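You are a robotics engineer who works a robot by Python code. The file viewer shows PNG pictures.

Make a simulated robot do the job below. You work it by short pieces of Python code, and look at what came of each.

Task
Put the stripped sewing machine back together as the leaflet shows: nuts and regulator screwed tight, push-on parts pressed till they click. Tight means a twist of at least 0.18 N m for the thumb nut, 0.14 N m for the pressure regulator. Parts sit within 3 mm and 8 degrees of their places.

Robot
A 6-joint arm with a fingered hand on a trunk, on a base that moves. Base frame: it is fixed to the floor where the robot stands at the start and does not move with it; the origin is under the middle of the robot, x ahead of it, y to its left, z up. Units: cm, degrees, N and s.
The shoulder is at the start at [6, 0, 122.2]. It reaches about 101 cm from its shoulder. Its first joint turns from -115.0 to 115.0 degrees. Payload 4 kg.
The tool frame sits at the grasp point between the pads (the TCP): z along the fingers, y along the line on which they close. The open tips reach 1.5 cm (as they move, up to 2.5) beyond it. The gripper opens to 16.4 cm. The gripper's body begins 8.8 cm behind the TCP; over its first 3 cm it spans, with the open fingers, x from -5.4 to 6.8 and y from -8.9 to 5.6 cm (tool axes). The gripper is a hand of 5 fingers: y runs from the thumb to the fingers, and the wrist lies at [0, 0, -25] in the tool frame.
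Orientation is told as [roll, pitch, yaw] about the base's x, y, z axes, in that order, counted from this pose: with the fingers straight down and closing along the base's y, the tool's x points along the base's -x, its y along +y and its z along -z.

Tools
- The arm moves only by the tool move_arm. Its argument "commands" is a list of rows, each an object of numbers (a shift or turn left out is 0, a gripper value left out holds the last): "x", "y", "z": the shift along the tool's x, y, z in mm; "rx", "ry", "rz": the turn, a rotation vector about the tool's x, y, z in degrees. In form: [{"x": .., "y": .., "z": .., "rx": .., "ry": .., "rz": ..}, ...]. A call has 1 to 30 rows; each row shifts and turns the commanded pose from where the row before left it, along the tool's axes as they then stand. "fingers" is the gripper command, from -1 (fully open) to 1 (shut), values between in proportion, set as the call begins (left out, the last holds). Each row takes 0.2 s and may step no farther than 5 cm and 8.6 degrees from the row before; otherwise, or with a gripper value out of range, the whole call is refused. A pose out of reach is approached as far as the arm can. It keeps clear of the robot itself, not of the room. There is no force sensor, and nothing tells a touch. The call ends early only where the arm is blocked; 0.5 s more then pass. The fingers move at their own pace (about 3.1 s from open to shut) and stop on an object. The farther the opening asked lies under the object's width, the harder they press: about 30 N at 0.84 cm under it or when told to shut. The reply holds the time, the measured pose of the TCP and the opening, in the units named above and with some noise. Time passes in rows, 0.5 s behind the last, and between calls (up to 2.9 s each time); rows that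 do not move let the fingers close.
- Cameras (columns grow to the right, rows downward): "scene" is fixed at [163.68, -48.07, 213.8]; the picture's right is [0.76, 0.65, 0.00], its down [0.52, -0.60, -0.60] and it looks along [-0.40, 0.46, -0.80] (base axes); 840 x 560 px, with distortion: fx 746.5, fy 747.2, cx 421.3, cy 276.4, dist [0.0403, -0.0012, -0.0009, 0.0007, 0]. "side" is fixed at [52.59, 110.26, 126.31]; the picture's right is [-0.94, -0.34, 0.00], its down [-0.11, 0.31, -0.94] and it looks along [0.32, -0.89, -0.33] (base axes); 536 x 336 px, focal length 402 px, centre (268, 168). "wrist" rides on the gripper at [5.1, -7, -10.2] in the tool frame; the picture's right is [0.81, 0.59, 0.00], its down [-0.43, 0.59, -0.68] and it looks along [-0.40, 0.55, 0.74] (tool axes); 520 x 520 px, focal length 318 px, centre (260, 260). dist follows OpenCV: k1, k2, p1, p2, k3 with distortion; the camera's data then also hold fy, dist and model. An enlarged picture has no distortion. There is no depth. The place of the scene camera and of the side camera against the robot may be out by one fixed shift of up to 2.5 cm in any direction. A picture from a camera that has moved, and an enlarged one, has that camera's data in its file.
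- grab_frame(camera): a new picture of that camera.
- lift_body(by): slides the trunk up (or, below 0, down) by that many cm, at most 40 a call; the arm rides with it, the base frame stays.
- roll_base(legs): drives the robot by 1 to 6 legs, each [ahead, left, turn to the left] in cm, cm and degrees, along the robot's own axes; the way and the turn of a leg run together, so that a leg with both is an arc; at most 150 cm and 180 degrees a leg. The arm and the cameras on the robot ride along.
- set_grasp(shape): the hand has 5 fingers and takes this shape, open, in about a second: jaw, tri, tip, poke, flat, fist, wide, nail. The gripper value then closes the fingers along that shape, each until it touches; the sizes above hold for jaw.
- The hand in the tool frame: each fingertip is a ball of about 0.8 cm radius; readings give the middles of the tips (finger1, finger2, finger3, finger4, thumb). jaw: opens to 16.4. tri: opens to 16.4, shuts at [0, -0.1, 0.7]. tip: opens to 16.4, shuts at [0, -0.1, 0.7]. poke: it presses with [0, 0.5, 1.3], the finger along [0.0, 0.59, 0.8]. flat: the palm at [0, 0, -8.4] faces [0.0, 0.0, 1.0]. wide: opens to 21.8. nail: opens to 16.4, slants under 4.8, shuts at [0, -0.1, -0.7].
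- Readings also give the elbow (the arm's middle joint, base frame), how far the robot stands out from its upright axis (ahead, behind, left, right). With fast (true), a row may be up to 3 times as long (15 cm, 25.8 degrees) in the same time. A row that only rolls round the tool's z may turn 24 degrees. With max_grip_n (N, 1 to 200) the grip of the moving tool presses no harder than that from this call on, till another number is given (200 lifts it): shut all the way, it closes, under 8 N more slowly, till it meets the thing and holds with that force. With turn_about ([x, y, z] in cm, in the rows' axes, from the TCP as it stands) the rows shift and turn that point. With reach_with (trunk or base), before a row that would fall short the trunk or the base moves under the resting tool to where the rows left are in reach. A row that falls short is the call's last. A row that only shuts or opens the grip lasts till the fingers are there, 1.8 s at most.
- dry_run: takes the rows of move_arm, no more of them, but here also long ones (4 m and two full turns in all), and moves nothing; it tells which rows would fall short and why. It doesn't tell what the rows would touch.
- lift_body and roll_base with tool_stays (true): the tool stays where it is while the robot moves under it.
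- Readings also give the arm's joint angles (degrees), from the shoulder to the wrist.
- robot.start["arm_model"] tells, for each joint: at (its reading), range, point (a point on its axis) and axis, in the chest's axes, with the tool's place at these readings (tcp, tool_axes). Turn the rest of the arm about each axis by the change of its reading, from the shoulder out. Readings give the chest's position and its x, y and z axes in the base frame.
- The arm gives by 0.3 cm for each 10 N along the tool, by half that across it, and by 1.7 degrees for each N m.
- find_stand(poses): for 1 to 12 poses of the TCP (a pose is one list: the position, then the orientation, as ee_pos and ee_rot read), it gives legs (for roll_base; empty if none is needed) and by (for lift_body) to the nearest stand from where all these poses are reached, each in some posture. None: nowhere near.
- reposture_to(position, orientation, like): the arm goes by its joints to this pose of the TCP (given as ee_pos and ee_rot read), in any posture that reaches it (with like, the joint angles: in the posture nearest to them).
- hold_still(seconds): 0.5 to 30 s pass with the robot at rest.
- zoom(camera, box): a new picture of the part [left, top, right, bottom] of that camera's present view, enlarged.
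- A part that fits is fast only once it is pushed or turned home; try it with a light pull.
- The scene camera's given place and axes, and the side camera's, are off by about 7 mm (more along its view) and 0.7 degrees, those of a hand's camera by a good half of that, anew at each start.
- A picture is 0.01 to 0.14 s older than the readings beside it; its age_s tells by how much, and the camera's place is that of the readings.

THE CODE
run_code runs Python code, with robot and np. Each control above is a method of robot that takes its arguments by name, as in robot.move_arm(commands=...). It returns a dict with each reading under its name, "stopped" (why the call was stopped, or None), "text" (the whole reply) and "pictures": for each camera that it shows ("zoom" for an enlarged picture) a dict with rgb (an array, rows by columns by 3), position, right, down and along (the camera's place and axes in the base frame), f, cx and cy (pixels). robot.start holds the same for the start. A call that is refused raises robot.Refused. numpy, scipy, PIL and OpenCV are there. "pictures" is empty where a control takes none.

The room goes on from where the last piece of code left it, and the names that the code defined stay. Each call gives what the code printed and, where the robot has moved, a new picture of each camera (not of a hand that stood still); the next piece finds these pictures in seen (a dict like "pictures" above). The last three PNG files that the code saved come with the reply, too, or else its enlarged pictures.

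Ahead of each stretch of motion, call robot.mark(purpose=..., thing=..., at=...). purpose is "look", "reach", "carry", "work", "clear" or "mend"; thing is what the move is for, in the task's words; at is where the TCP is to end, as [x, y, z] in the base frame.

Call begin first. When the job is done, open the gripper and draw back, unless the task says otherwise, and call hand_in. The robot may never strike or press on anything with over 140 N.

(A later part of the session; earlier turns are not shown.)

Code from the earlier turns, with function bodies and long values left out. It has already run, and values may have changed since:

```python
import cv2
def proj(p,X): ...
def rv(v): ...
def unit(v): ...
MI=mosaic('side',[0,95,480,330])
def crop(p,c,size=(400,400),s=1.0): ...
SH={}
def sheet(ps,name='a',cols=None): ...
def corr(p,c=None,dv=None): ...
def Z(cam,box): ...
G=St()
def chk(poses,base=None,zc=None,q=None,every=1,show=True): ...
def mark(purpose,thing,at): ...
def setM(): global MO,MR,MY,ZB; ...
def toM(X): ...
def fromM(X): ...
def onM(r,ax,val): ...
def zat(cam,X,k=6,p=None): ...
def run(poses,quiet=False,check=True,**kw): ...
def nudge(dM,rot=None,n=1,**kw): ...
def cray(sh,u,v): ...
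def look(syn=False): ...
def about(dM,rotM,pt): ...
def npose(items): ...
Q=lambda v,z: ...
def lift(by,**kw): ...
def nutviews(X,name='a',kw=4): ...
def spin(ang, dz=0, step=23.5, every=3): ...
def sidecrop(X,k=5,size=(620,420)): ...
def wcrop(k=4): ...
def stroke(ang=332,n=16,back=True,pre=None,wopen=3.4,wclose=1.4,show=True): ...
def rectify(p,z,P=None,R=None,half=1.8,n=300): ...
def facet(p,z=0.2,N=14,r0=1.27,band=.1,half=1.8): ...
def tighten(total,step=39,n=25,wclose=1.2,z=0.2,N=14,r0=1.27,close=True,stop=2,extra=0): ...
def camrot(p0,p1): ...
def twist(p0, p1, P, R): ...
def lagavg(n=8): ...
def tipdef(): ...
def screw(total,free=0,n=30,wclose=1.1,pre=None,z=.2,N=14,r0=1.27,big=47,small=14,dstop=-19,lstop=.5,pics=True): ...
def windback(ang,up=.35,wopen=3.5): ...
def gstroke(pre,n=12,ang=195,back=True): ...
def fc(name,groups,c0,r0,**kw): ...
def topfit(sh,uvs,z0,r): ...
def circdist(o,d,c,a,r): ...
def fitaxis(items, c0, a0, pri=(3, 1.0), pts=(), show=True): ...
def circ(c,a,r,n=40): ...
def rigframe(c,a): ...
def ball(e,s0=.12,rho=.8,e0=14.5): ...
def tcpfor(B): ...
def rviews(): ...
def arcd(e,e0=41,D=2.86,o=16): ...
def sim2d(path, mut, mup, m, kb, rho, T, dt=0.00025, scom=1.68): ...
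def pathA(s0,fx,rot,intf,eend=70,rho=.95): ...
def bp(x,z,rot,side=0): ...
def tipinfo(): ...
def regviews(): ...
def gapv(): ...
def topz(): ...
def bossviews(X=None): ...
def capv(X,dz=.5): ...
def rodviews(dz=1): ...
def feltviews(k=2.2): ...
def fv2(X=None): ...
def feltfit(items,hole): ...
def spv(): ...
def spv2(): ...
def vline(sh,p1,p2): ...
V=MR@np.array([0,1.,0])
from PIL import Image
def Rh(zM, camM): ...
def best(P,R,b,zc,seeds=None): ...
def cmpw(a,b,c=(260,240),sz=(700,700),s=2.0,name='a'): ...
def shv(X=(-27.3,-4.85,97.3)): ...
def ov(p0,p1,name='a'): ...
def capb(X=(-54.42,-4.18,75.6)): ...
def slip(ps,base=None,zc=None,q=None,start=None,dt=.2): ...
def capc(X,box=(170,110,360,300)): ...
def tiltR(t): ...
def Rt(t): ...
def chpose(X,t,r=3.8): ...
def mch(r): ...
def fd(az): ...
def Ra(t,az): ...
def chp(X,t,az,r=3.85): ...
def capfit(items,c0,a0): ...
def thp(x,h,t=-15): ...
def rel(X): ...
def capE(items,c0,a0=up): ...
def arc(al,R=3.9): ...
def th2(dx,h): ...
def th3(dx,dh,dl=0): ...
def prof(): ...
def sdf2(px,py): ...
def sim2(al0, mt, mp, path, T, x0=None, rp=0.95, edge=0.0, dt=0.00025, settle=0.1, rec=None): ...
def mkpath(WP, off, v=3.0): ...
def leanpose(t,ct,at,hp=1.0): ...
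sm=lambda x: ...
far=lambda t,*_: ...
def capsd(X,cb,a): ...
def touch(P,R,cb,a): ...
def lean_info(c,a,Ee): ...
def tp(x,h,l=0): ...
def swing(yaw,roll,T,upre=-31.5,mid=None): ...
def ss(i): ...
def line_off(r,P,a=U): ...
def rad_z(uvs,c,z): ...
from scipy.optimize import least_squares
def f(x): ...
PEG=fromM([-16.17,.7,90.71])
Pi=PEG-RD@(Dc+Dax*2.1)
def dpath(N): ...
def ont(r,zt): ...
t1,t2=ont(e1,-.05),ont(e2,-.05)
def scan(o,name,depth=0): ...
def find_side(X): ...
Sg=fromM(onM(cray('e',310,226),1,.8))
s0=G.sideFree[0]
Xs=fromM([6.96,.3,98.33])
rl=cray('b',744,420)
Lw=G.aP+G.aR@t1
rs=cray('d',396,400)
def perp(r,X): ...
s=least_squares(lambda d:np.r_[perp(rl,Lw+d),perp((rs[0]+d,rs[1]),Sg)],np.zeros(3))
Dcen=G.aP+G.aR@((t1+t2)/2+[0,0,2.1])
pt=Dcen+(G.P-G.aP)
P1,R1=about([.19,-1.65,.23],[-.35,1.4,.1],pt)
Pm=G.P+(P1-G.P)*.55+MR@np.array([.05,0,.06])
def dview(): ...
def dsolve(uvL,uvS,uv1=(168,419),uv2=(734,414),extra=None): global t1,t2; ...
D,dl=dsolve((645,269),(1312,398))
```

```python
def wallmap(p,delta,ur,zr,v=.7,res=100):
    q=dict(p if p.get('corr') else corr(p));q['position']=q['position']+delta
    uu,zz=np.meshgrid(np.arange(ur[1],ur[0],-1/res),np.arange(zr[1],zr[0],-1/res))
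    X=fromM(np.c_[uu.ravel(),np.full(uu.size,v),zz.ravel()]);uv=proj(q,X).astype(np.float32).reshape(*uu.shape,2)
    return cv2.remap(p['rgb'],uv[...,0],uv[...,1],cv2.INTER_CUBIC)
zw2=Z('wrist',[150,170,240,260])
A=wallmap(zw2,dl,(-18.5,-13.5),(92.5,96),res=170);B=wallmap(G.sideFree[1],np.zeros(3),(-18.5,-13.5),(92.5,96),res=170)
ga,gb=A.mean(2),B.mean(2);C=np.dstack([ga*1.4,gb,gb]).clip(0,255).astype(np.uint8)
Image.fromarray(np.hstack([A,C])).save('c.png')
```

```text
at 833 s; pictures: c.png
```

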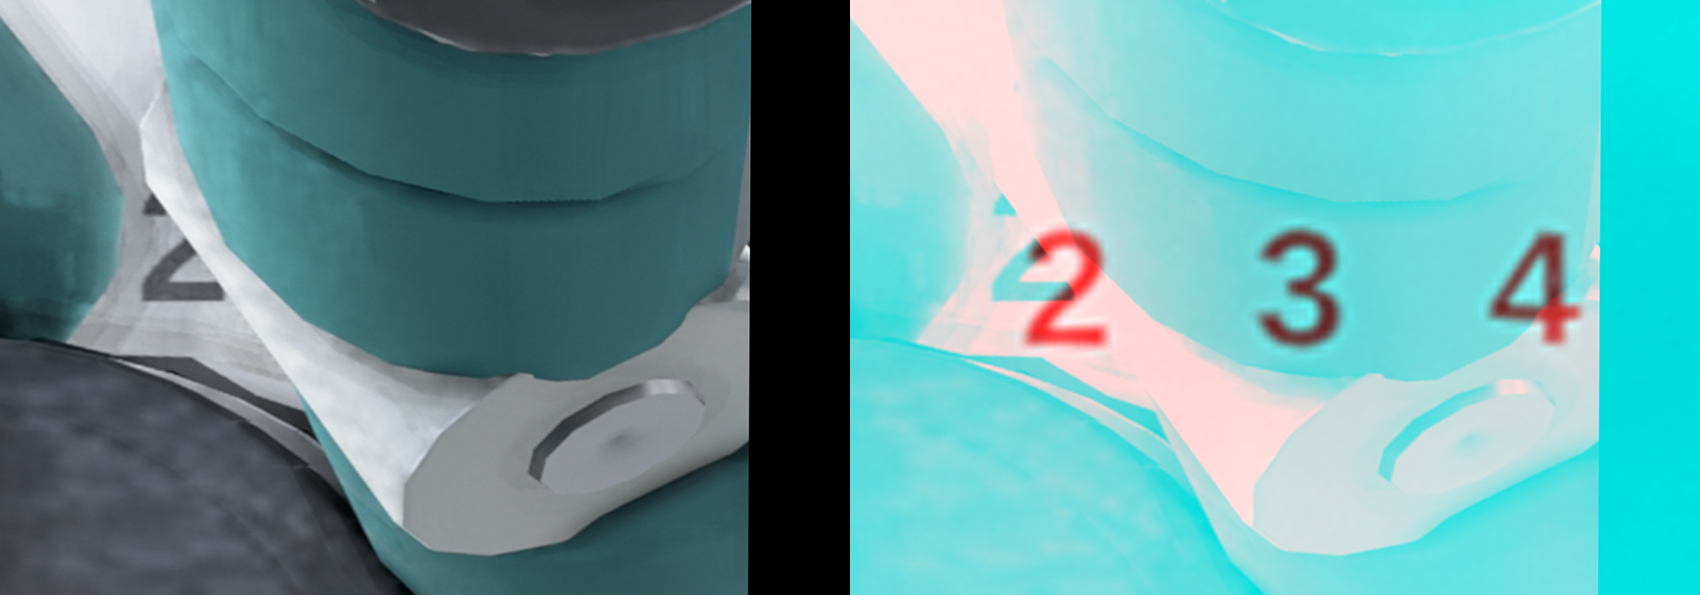

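```python
two=fromM([-13.5-(1026-850)/170,.7,96-347/170]);twoW=fromM([-13.5-(992-850)/170,.7,96-302/170])
camW=np.array(corr(zw2)['position']);r2=(camW,unit(twoW-dl-camW))
zs2=Z('wrist',[150,330,230,410]);sheet([crop(zs2,(260,260),(900,900),900/520),crop(zat('side',fromM([3,-1,98.5]),6),fromM([3,-1,98.5]),(900,900),3.2)],'g',2)
rl=cray('b',645,269);Lw=G.aP+G.aR@t1;rs=cray('a',1312,398)
def res_(x,use):
    d=x[:3];Rr=rv(x[3:6]);out=[]
    if 'L' in use: out+=list(perp(rl,camW+Rr@(Lw-camW)+d)/.02)
    if 'S' in use: out+=list(perp((camW+d,Rr@rs[1]),Sg)/.03)
    if '2' in use: out+=list(perp((camW+d,Rr@r2[1]),two)/.02)
    return np.r_[out,x[3:6]/.3]
for use in ('LS','L2','S2','LS2'):
    s=least_squares(res_,np.zeros(6),args=(use,));Rr=rv(s.x[3:6]);D=camW+Rr@(G.aP+G.aR@((t1+t2)/2+[0,0,2.1])-camW)+s.x[:3]
    print(use,(s.x[:3]@MR).round(2),(s.x[3:]@MR).round(2),'cost %.1f'%s.cost,'to peg',((fromM([-16.17,.7,90.69])-D)@MR).round(2))
print(toM(two),onM(cray('b',645,269),1,4.1))
```

```text
LS [ 0.07  0.31 -0.07] [ 0.01  0.06 -0.02] cost 0.0 to peg [-0.06 -1.58 -0.24]
L2 [ 0.18 -0.17 -0.24] [0.04 0.04 0.07] cost 0.1 to peg [-0.19 -1.12 -0.07]
S2 [ 0.17 -0.08 -0.28] [ 0.07 -0.14 -0.04] cost 0.2 to peg [-0.16 -1.2  -0.05]
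LS2 [ 0.19 -0.1  -0.2 ] [ 0.3  -0.05 -0.05] cost 1.0 to peg [-0.17 -1.18 -0.07]
[-14.54   0.7   93.96] [-16.02   4.1   92.84]
at 833 s; pictures: g.png
```

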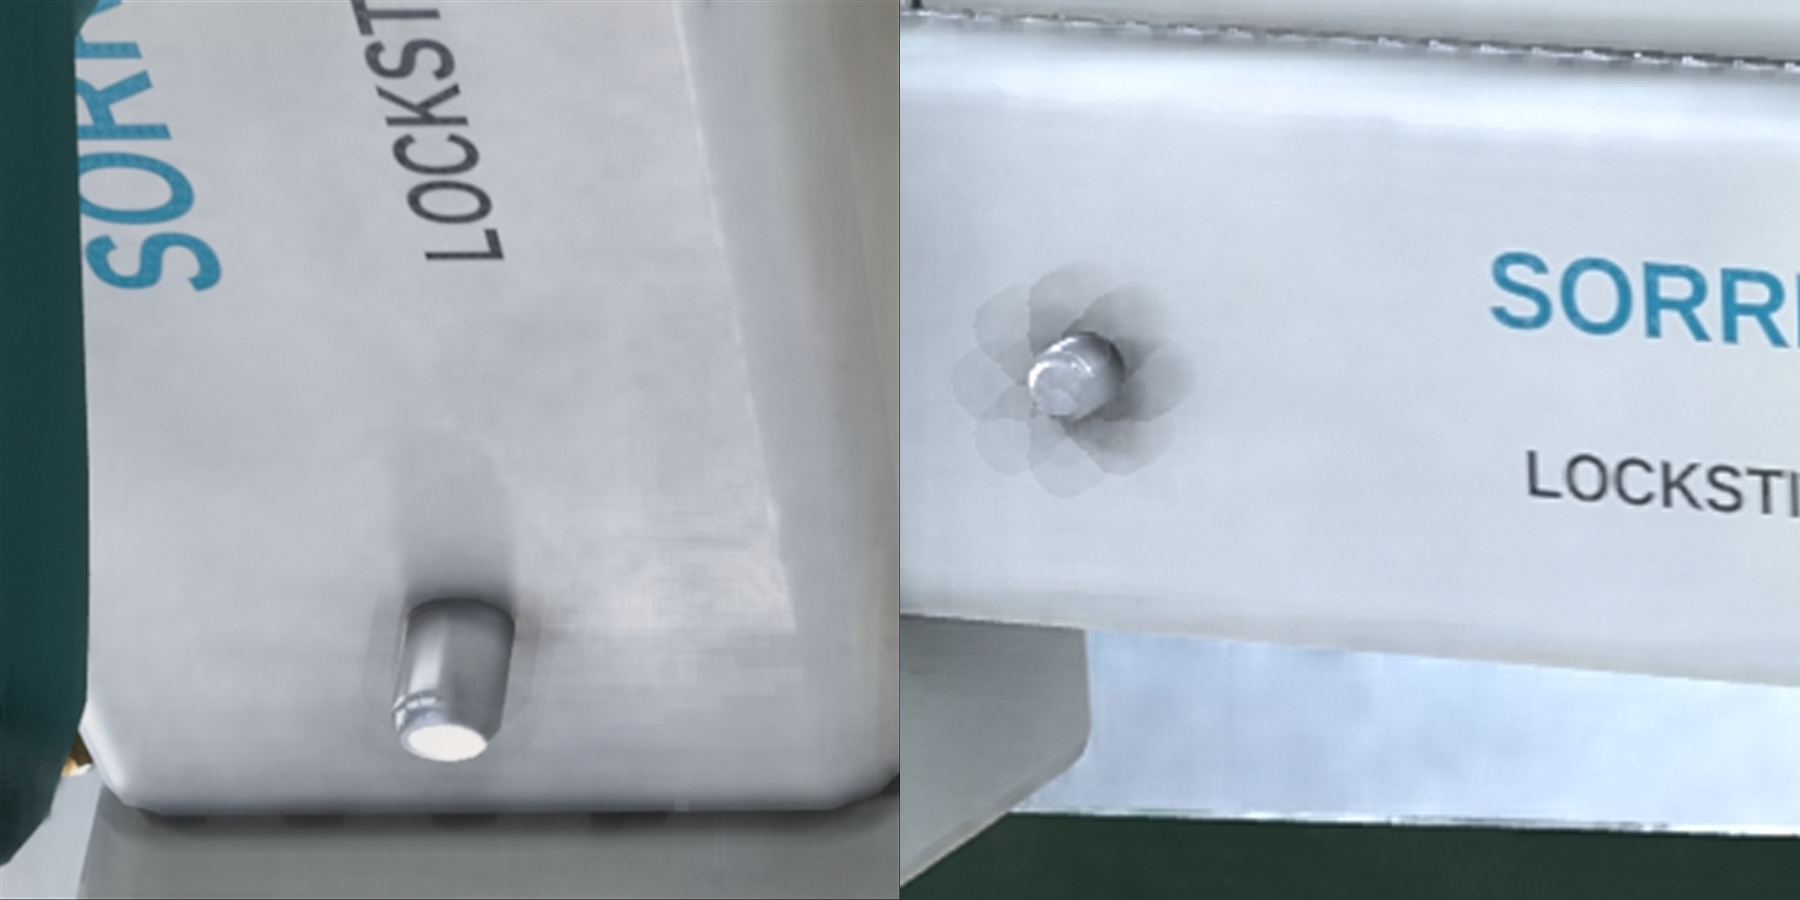

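```python
pA=dict(zw2=zw2,two=twoW-dl,side=SH['b'][0][0],a=SH['a'][0])
nudge([-.18,0,-.07],n=2)
def dview():
    look();zw=Z('wrist',[150,170,330,350]);zs=Z('wrist',[400,80,500,180]);z2=Z('wrist',[160,180,240,260])
    sheet([crop(z2,(260,260),(900,900),900/520),crop(zs,(260,260),(900,900),900/520)],'a',2)
    X=fromM([-16.17,3,91.7]);sheet([crop(zat('side',X,6),X,(1300,1000),6)],'b')
    sheet([crop(Z('wrist',[190,180,340,330]),(260,260),(900,900),900/520)],'c')
dview()
```

```text
true M [-16.44   4.03  90.85] z-axis [-0.003, -1.0, -0.001] yaw 179.7 dev [-0.2  -0.06 -0.09] [ 0.4   0.34 -0.29] w 4.31
at 833 s; pictures: scene, wrist, side, a.png, b.png, c.png
```

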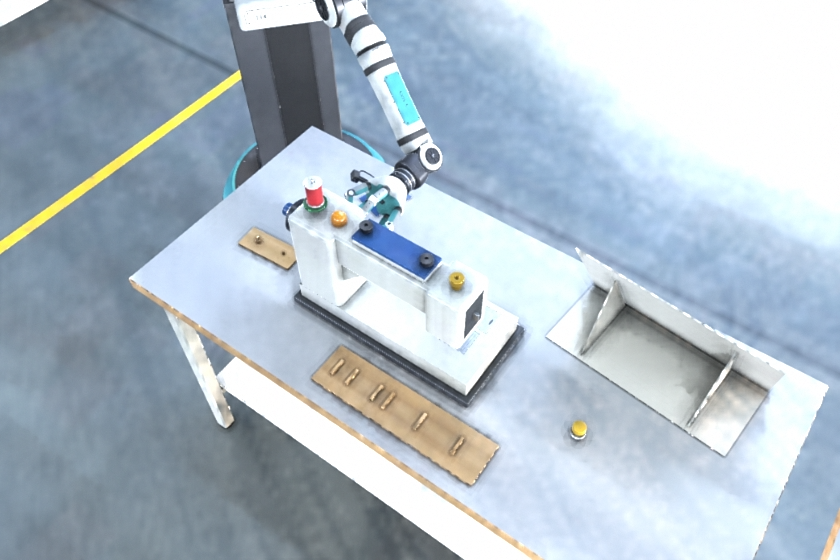

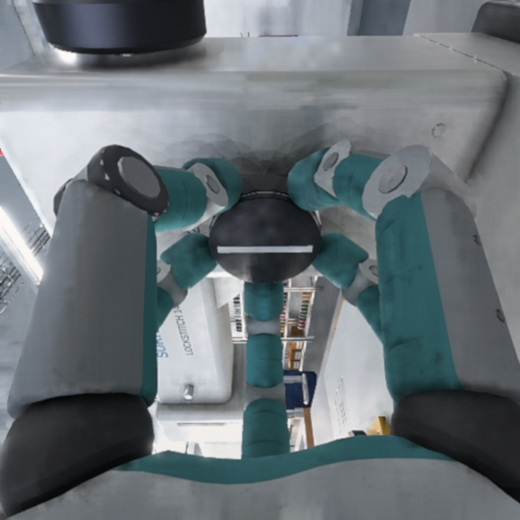

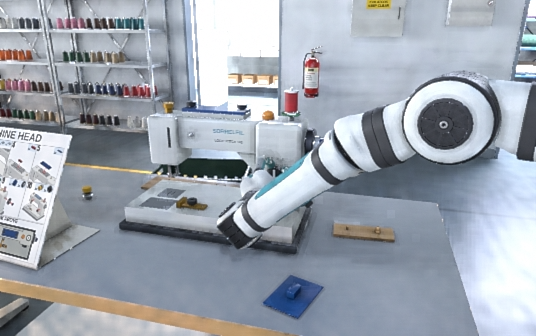

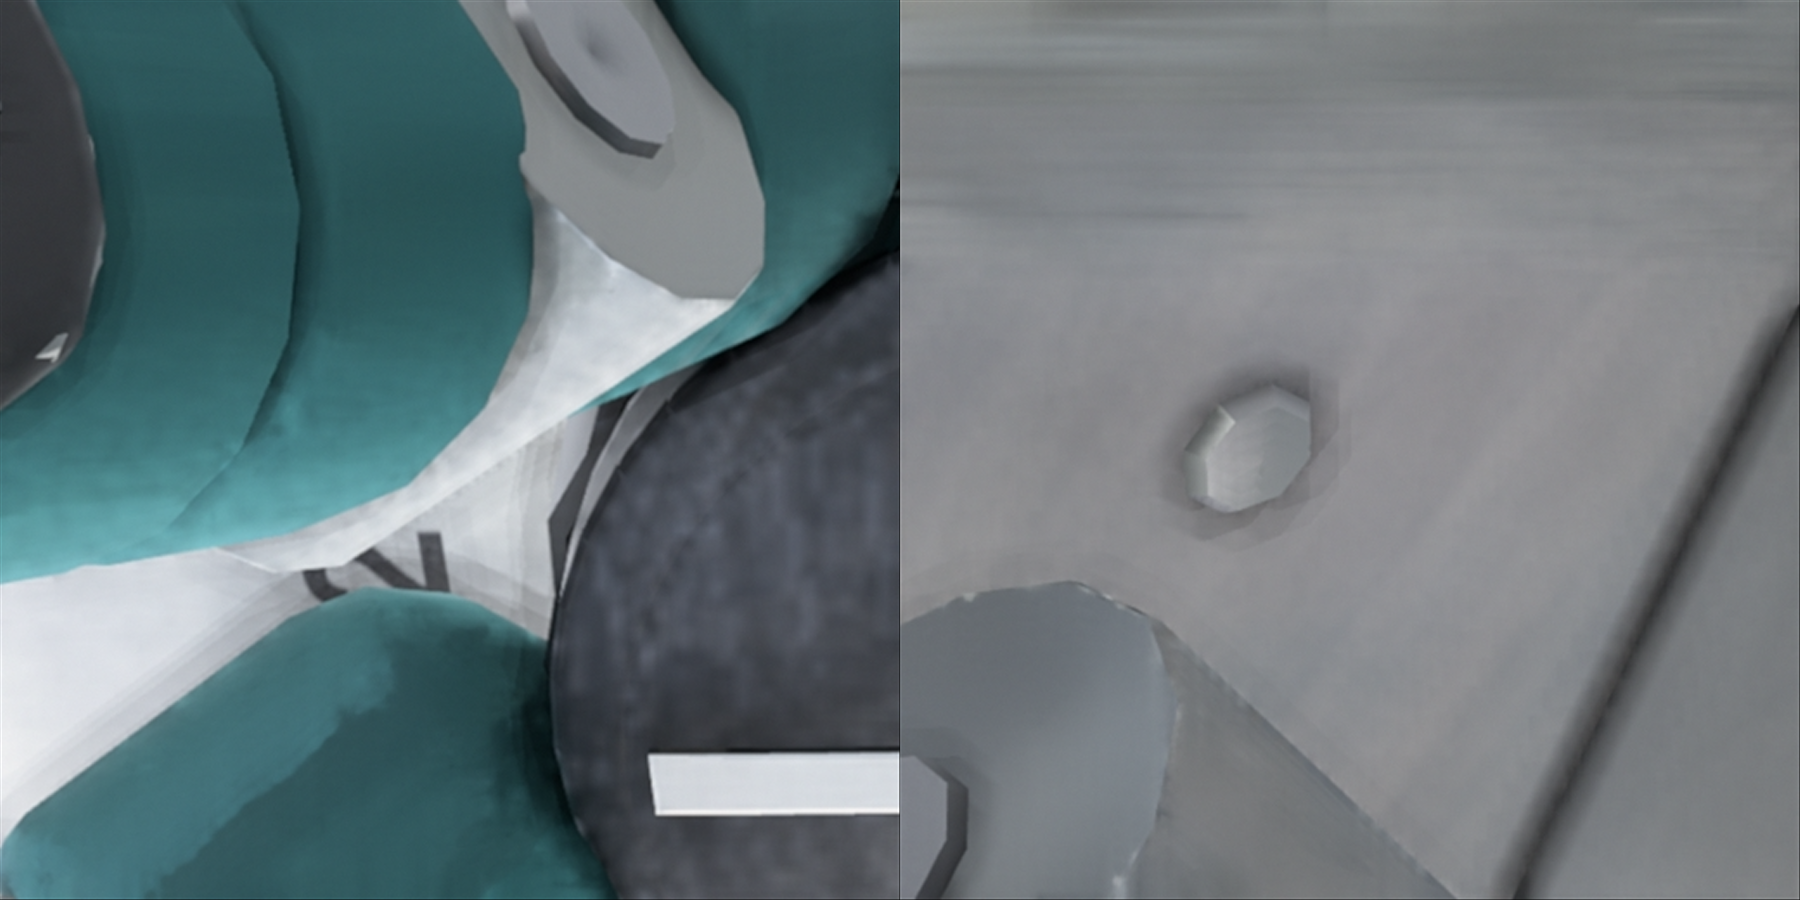

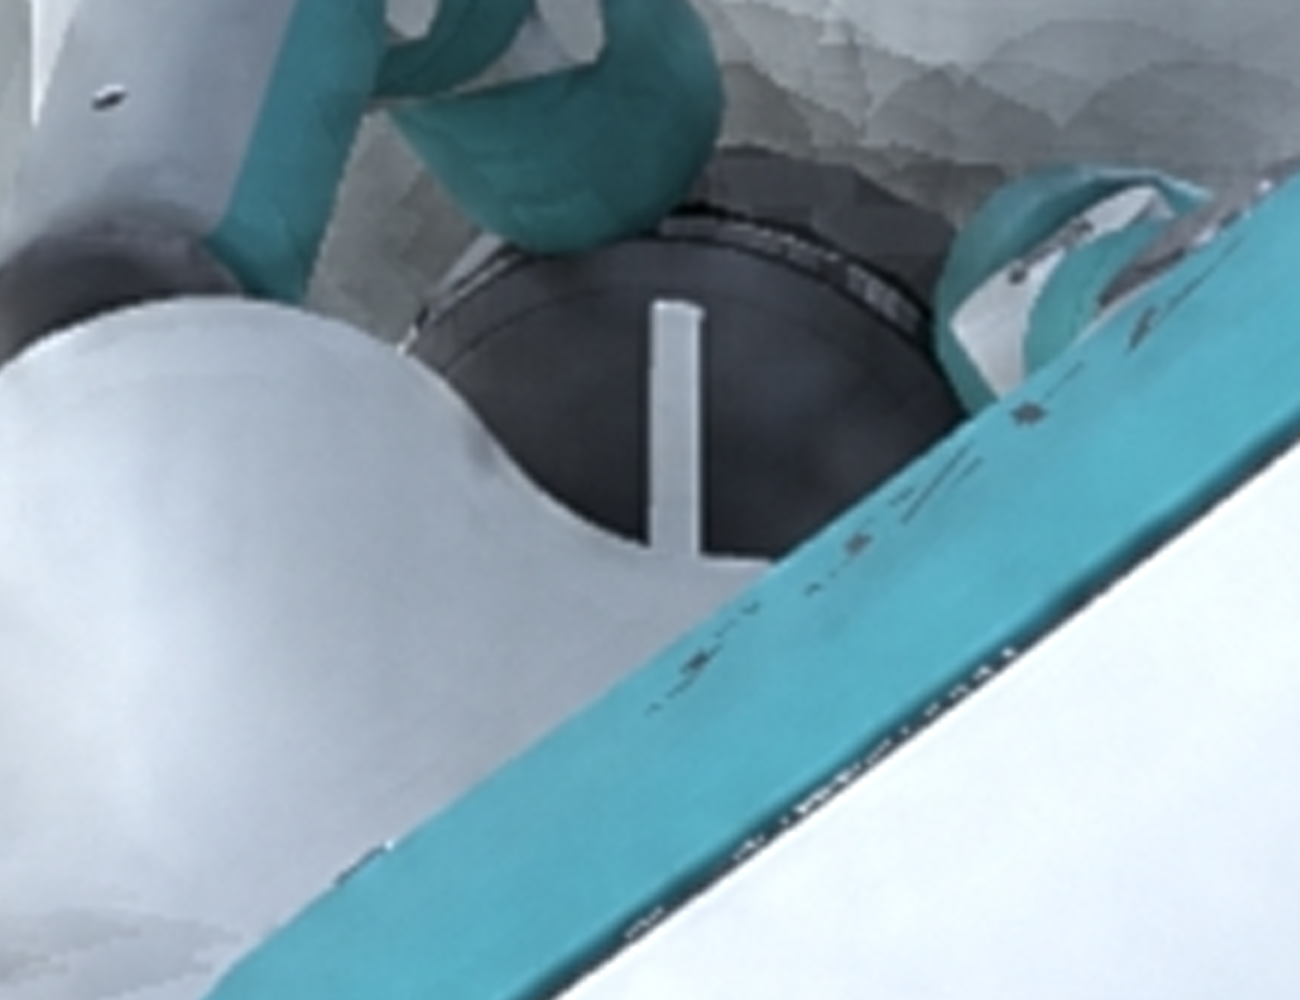

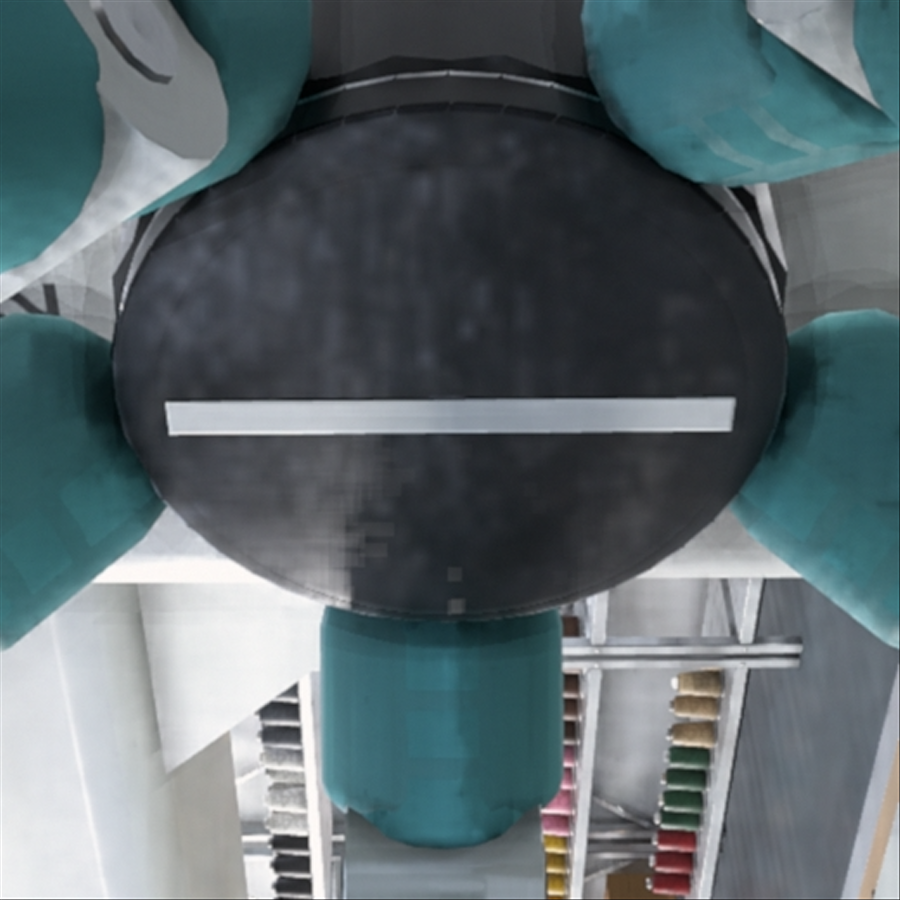

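```python
twoR=fromM([-13.5-(1108-850)/170,.7,96-346/170])
def dsolve(uvL,uvS,uv2,lm):
    global rl,Lw,rs,r2,two,camW
    rl=cray('b',*uvL);Lw=G.aP+G.aR@t1;rs=cray('a',*uvS);r2=cray('a',*uv2);two=lm;camW=r2[0]
    for use in ('L2','S2','LS2'):
        s=least_squares(res_,np.zeros(6),args=(use,));Rr=rv(s.x[3:6]);D=camW+Rr@(G.aP+G.aR@((t1+t2)/2+[0,0,2.1])-camW)+s.x[:3]
        print(use,(s.x[:3]@MR).round(2),(s.x[3:]@MR).round(2),'cost %.1f'%s.cost,'to peg',((fromM([-16.17,.7,90.69])-D)@MR).round(2))
dsolve((678,302),(1251,450),(441,533),twoR)
print([ (toM(p).round(2),r['joint angles']) for p,_,r in G.log[-3:]])
o=chk([(G.P-V*d,G.R) for d in (0,.5)],show=False);print((o[1][0]-o[0][0]).round(2))
```

```text
L2 [ 0.14 -0.14 -0.22] [-0.06 -0.07 -0.12] cost 0.4 to peg [ 0.05 -1.12  0.13]
S2 [ 0.09 -0.09 -0.22] [ 0.11 -0.2  -0.05] cost 0.4 to peg [ 0.1  -1.19  0.14]
LS2 [ 0.15 -0.08 -0.18] [ 0.17 -0.11 -0.22] cost 1.1 to peg [ 0.07 -1.16  0.13]
[(array([-16.25,   5.74,  90.78]), [-22.8, 80.7, 0.0, 52.4, -102.0, 76.8, 10.0]), (array([-16.06,   4.1 ,  91.  ]), [-21.6, 81.9, 0.0, 49.5, -102.7, 76.0, 7.0]), (array([-16.24,   4.1 ,  90.93]), [-21.5, 81.7, 0.0, 50.2, -102.9, 76.0, 7.6])]
[ 0.4   0.36  0.   -0.75 -0.18 -0.38 -0.32]
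at 833 s; pictures: none, as the robot has not moved
```

```python
zB=Z('wrist',[150,100,370,320]);v0=toM(G.aP)[1];P0=G.P.copy()
nudge([.04,-.55,-.02],n=3)
dview();zC=Z('wrist',[150,100,370,320]);cmpw(zB,zC,(265,290),(900,900),2.4,name='c')
```

```text
true M [-16.21   3.93  90.79] z-axis [-0.002, -1.0, 0.0] yaw 179.9 dev [-0.01  0.38 -0.12] [ 0.35  0.53 -0.25] w 4.32
at 834 s; pictures: scene, wrist, side, a.png, b.png, c.png
```

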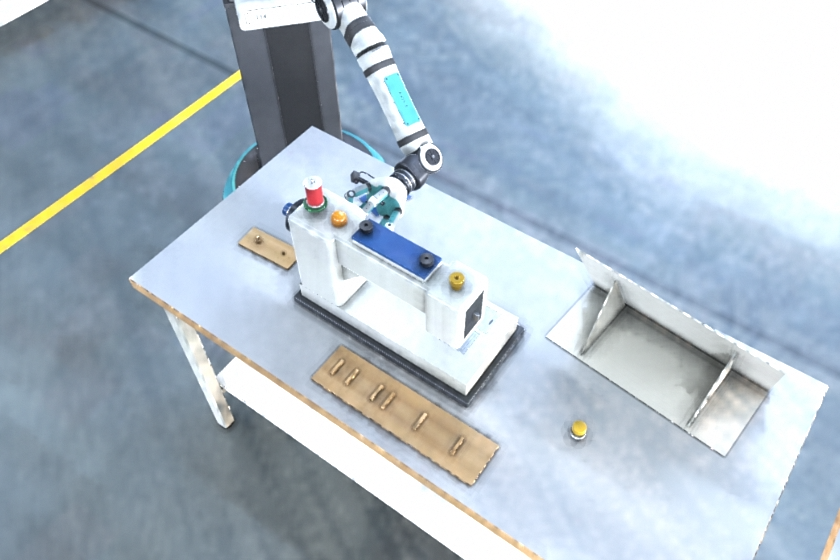

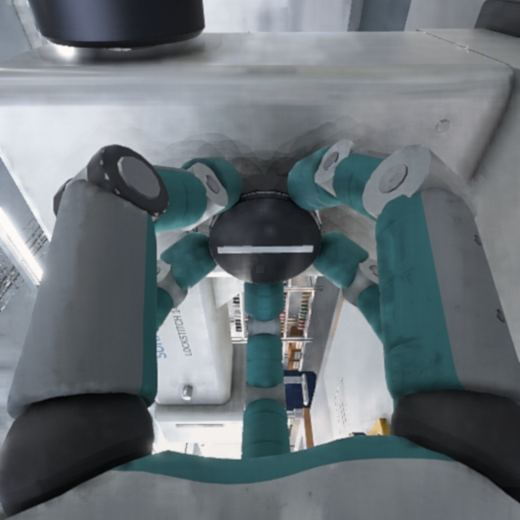

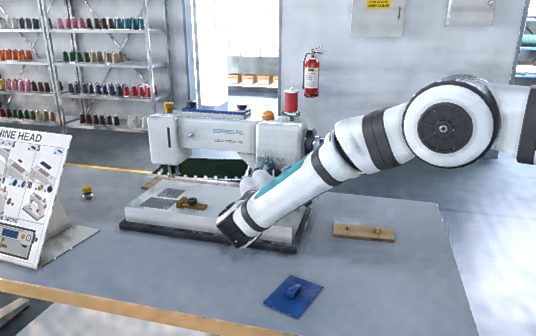

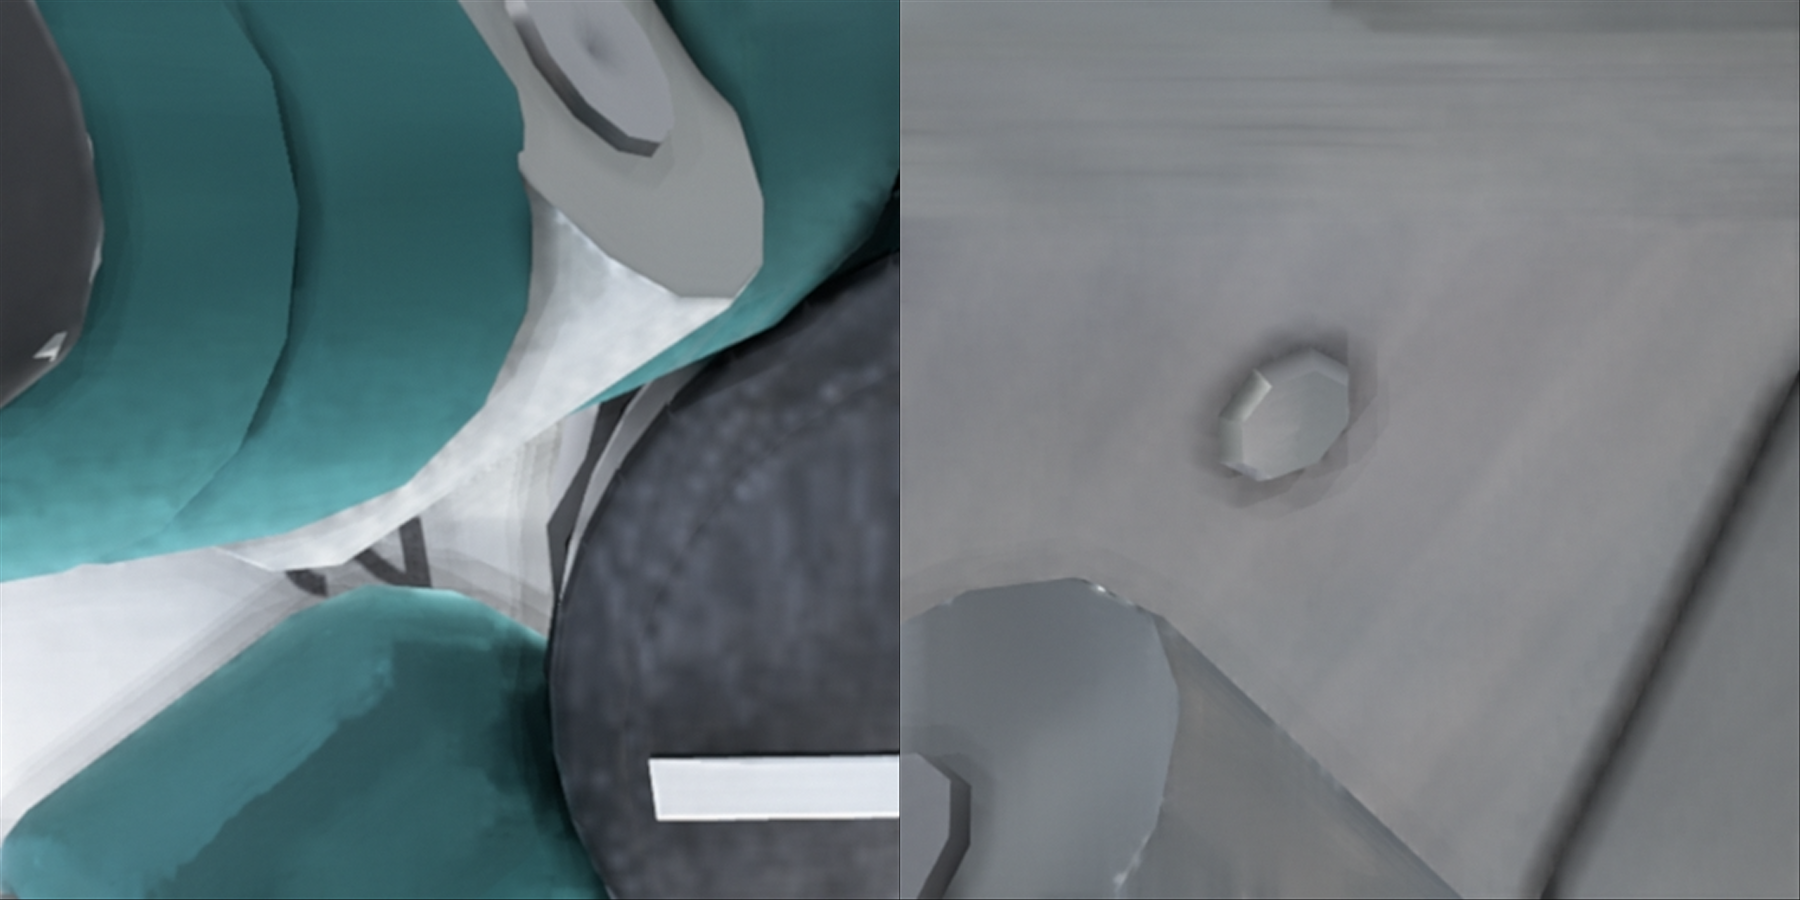

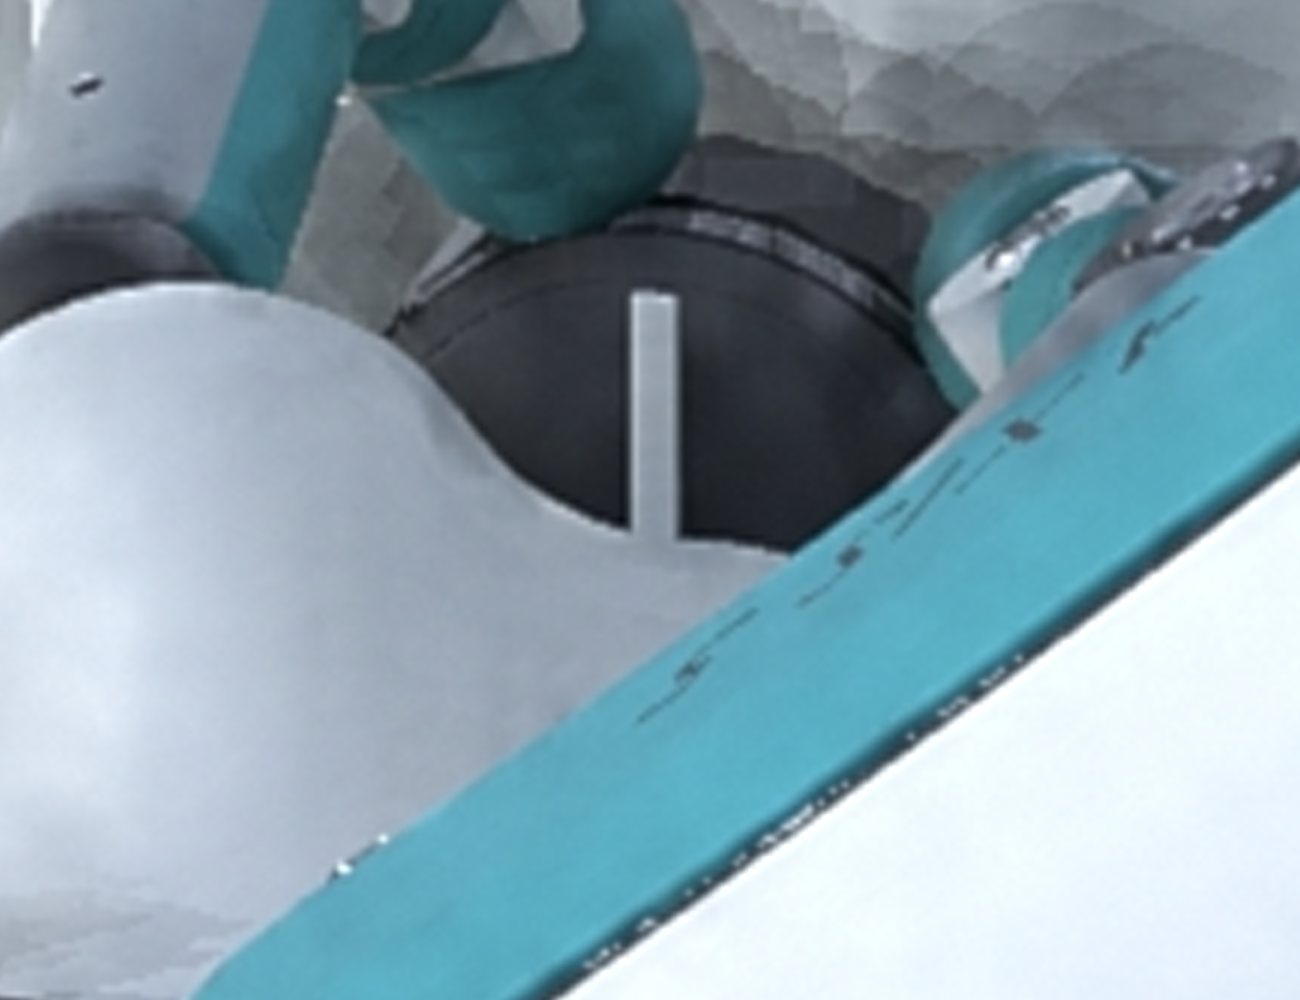

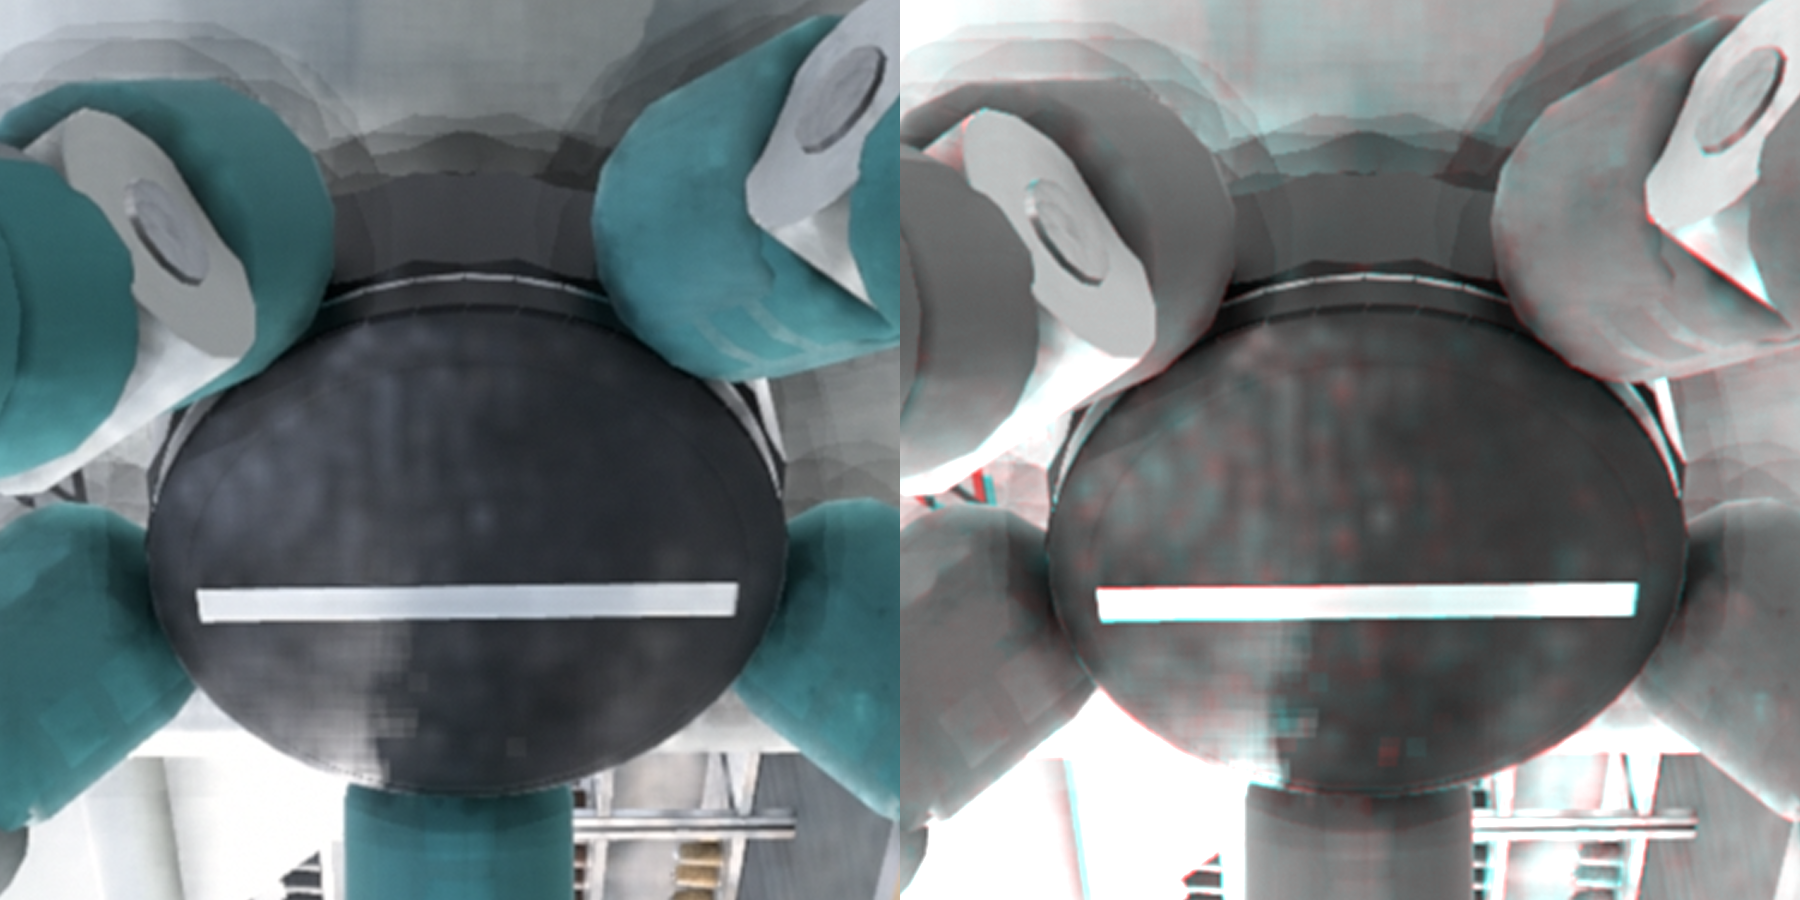

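```python
dsolve((654,293),(1287,416),(421,519),twoR)
print(onM(cray('b',654,293),1,.7+1.1+2.1),onM(cray('b',654,293),1,.7+1.2+2.1))
X=np.zeros(3)
for nm,uv,v in [('base TL',(967,261),.7),('base TR',(1133,273),.7),('base BR',(1135,328),.7),('tip TL',(946,330),1.8),('tip TR',(1086,340),1.8),('tip BR',(1088,383),1.8),('tip BL',(946,372),1.8),('shoulder TR',(1098,322),1.6),('shoulder TL',(940,311),1.6),('sh BR',(1104,380),1.6)]:
    print(nm,onM(cray('f',*uv),1,v).round(2))
sheet([crop(G.sideFree[1],proj(corr(G.sideFree[1]),PEG+V*.5),(900,700),18),crop(MI,proj(MI if MI.get('corr') else corr(MI),PEG+V*.5),(900,700),18)],'h',2)
```

```text
L2 [ 0.12 -0.25 -0.19] [-0.04 -0.05 -0.08] cost 0.2 to peg [-0.16 -0.91  0.16]
S2 [ 0.11 -0.21 -0.19] [ 0.15 -0.29 -0.07] cost 0.8 to peg [-0.15 -0.96  0.16]
LS2 [ 0.13 -0.21 -0.18] [ 0.19 -0.26 -0.13] cost 0.9 to peg [-0.16 -0.95  0.16]
[-16.03   3.9   92.6 ] [-16.05   4.    92.64]
base TL [-15.58   0.7   90.94]
base TR [-16.75   0.7   90.96]
base BR [-16.77   0.7   90.56]
tip TL [-15.71   1.8   90.84]
tip TR [-16.69   1.8   90.86]
tip BR [-16.7    1.8   90.55]
tip BL [-15.71   1.8   90.53]
shoulder TR [-16.72   1.6   90.92]
shoulder TL [-15.61   1.6   90.9 ]
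sh BR [-16.77   1.6   90.51]
at 834 s; pictures: h.png
```

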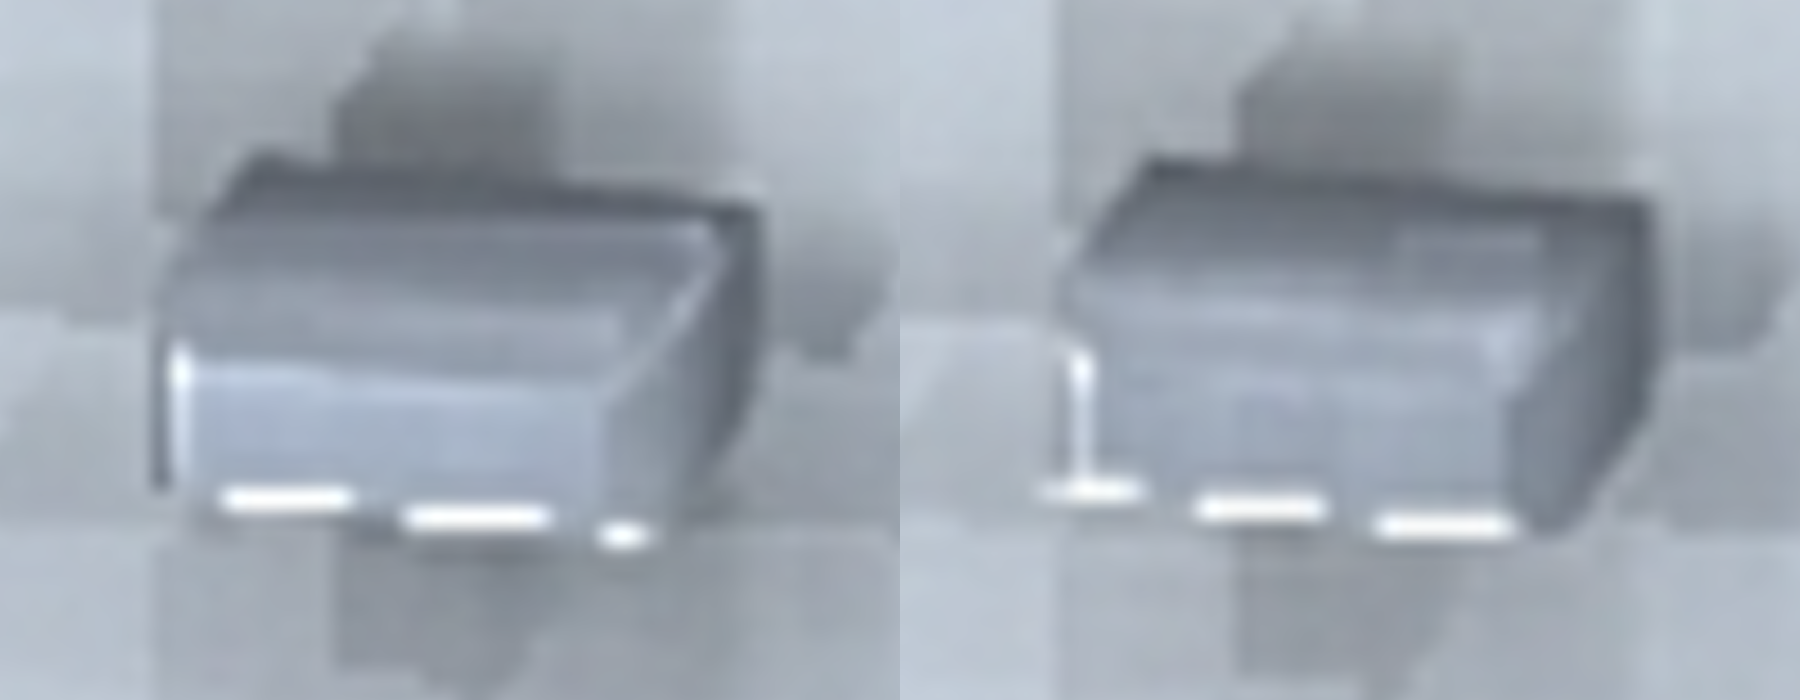

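```python
P0=G.P.copy()
run([(P0+MR@np.array(d),G.R) for d in ([-.03,.25,.04],[-.1,.28,.13],[-.12,.25,.17])],quiet=True)
dview();zC=Z('wrist',[150,100,370,320]);cmpw(zB,zC,(265,290),(900,900),2.4,name='c')
```

```text
true M [-16.48   3.71  91.12] z-axis [-0.001, -1.0, -0.002] yaw 179.8 dev [-0.16 -0.08  0.04] [ 0.46  0.37 -0.17] w 4.31
at 835 s; pictures: scene, wrist, side, a.png, b.png, c.png
```

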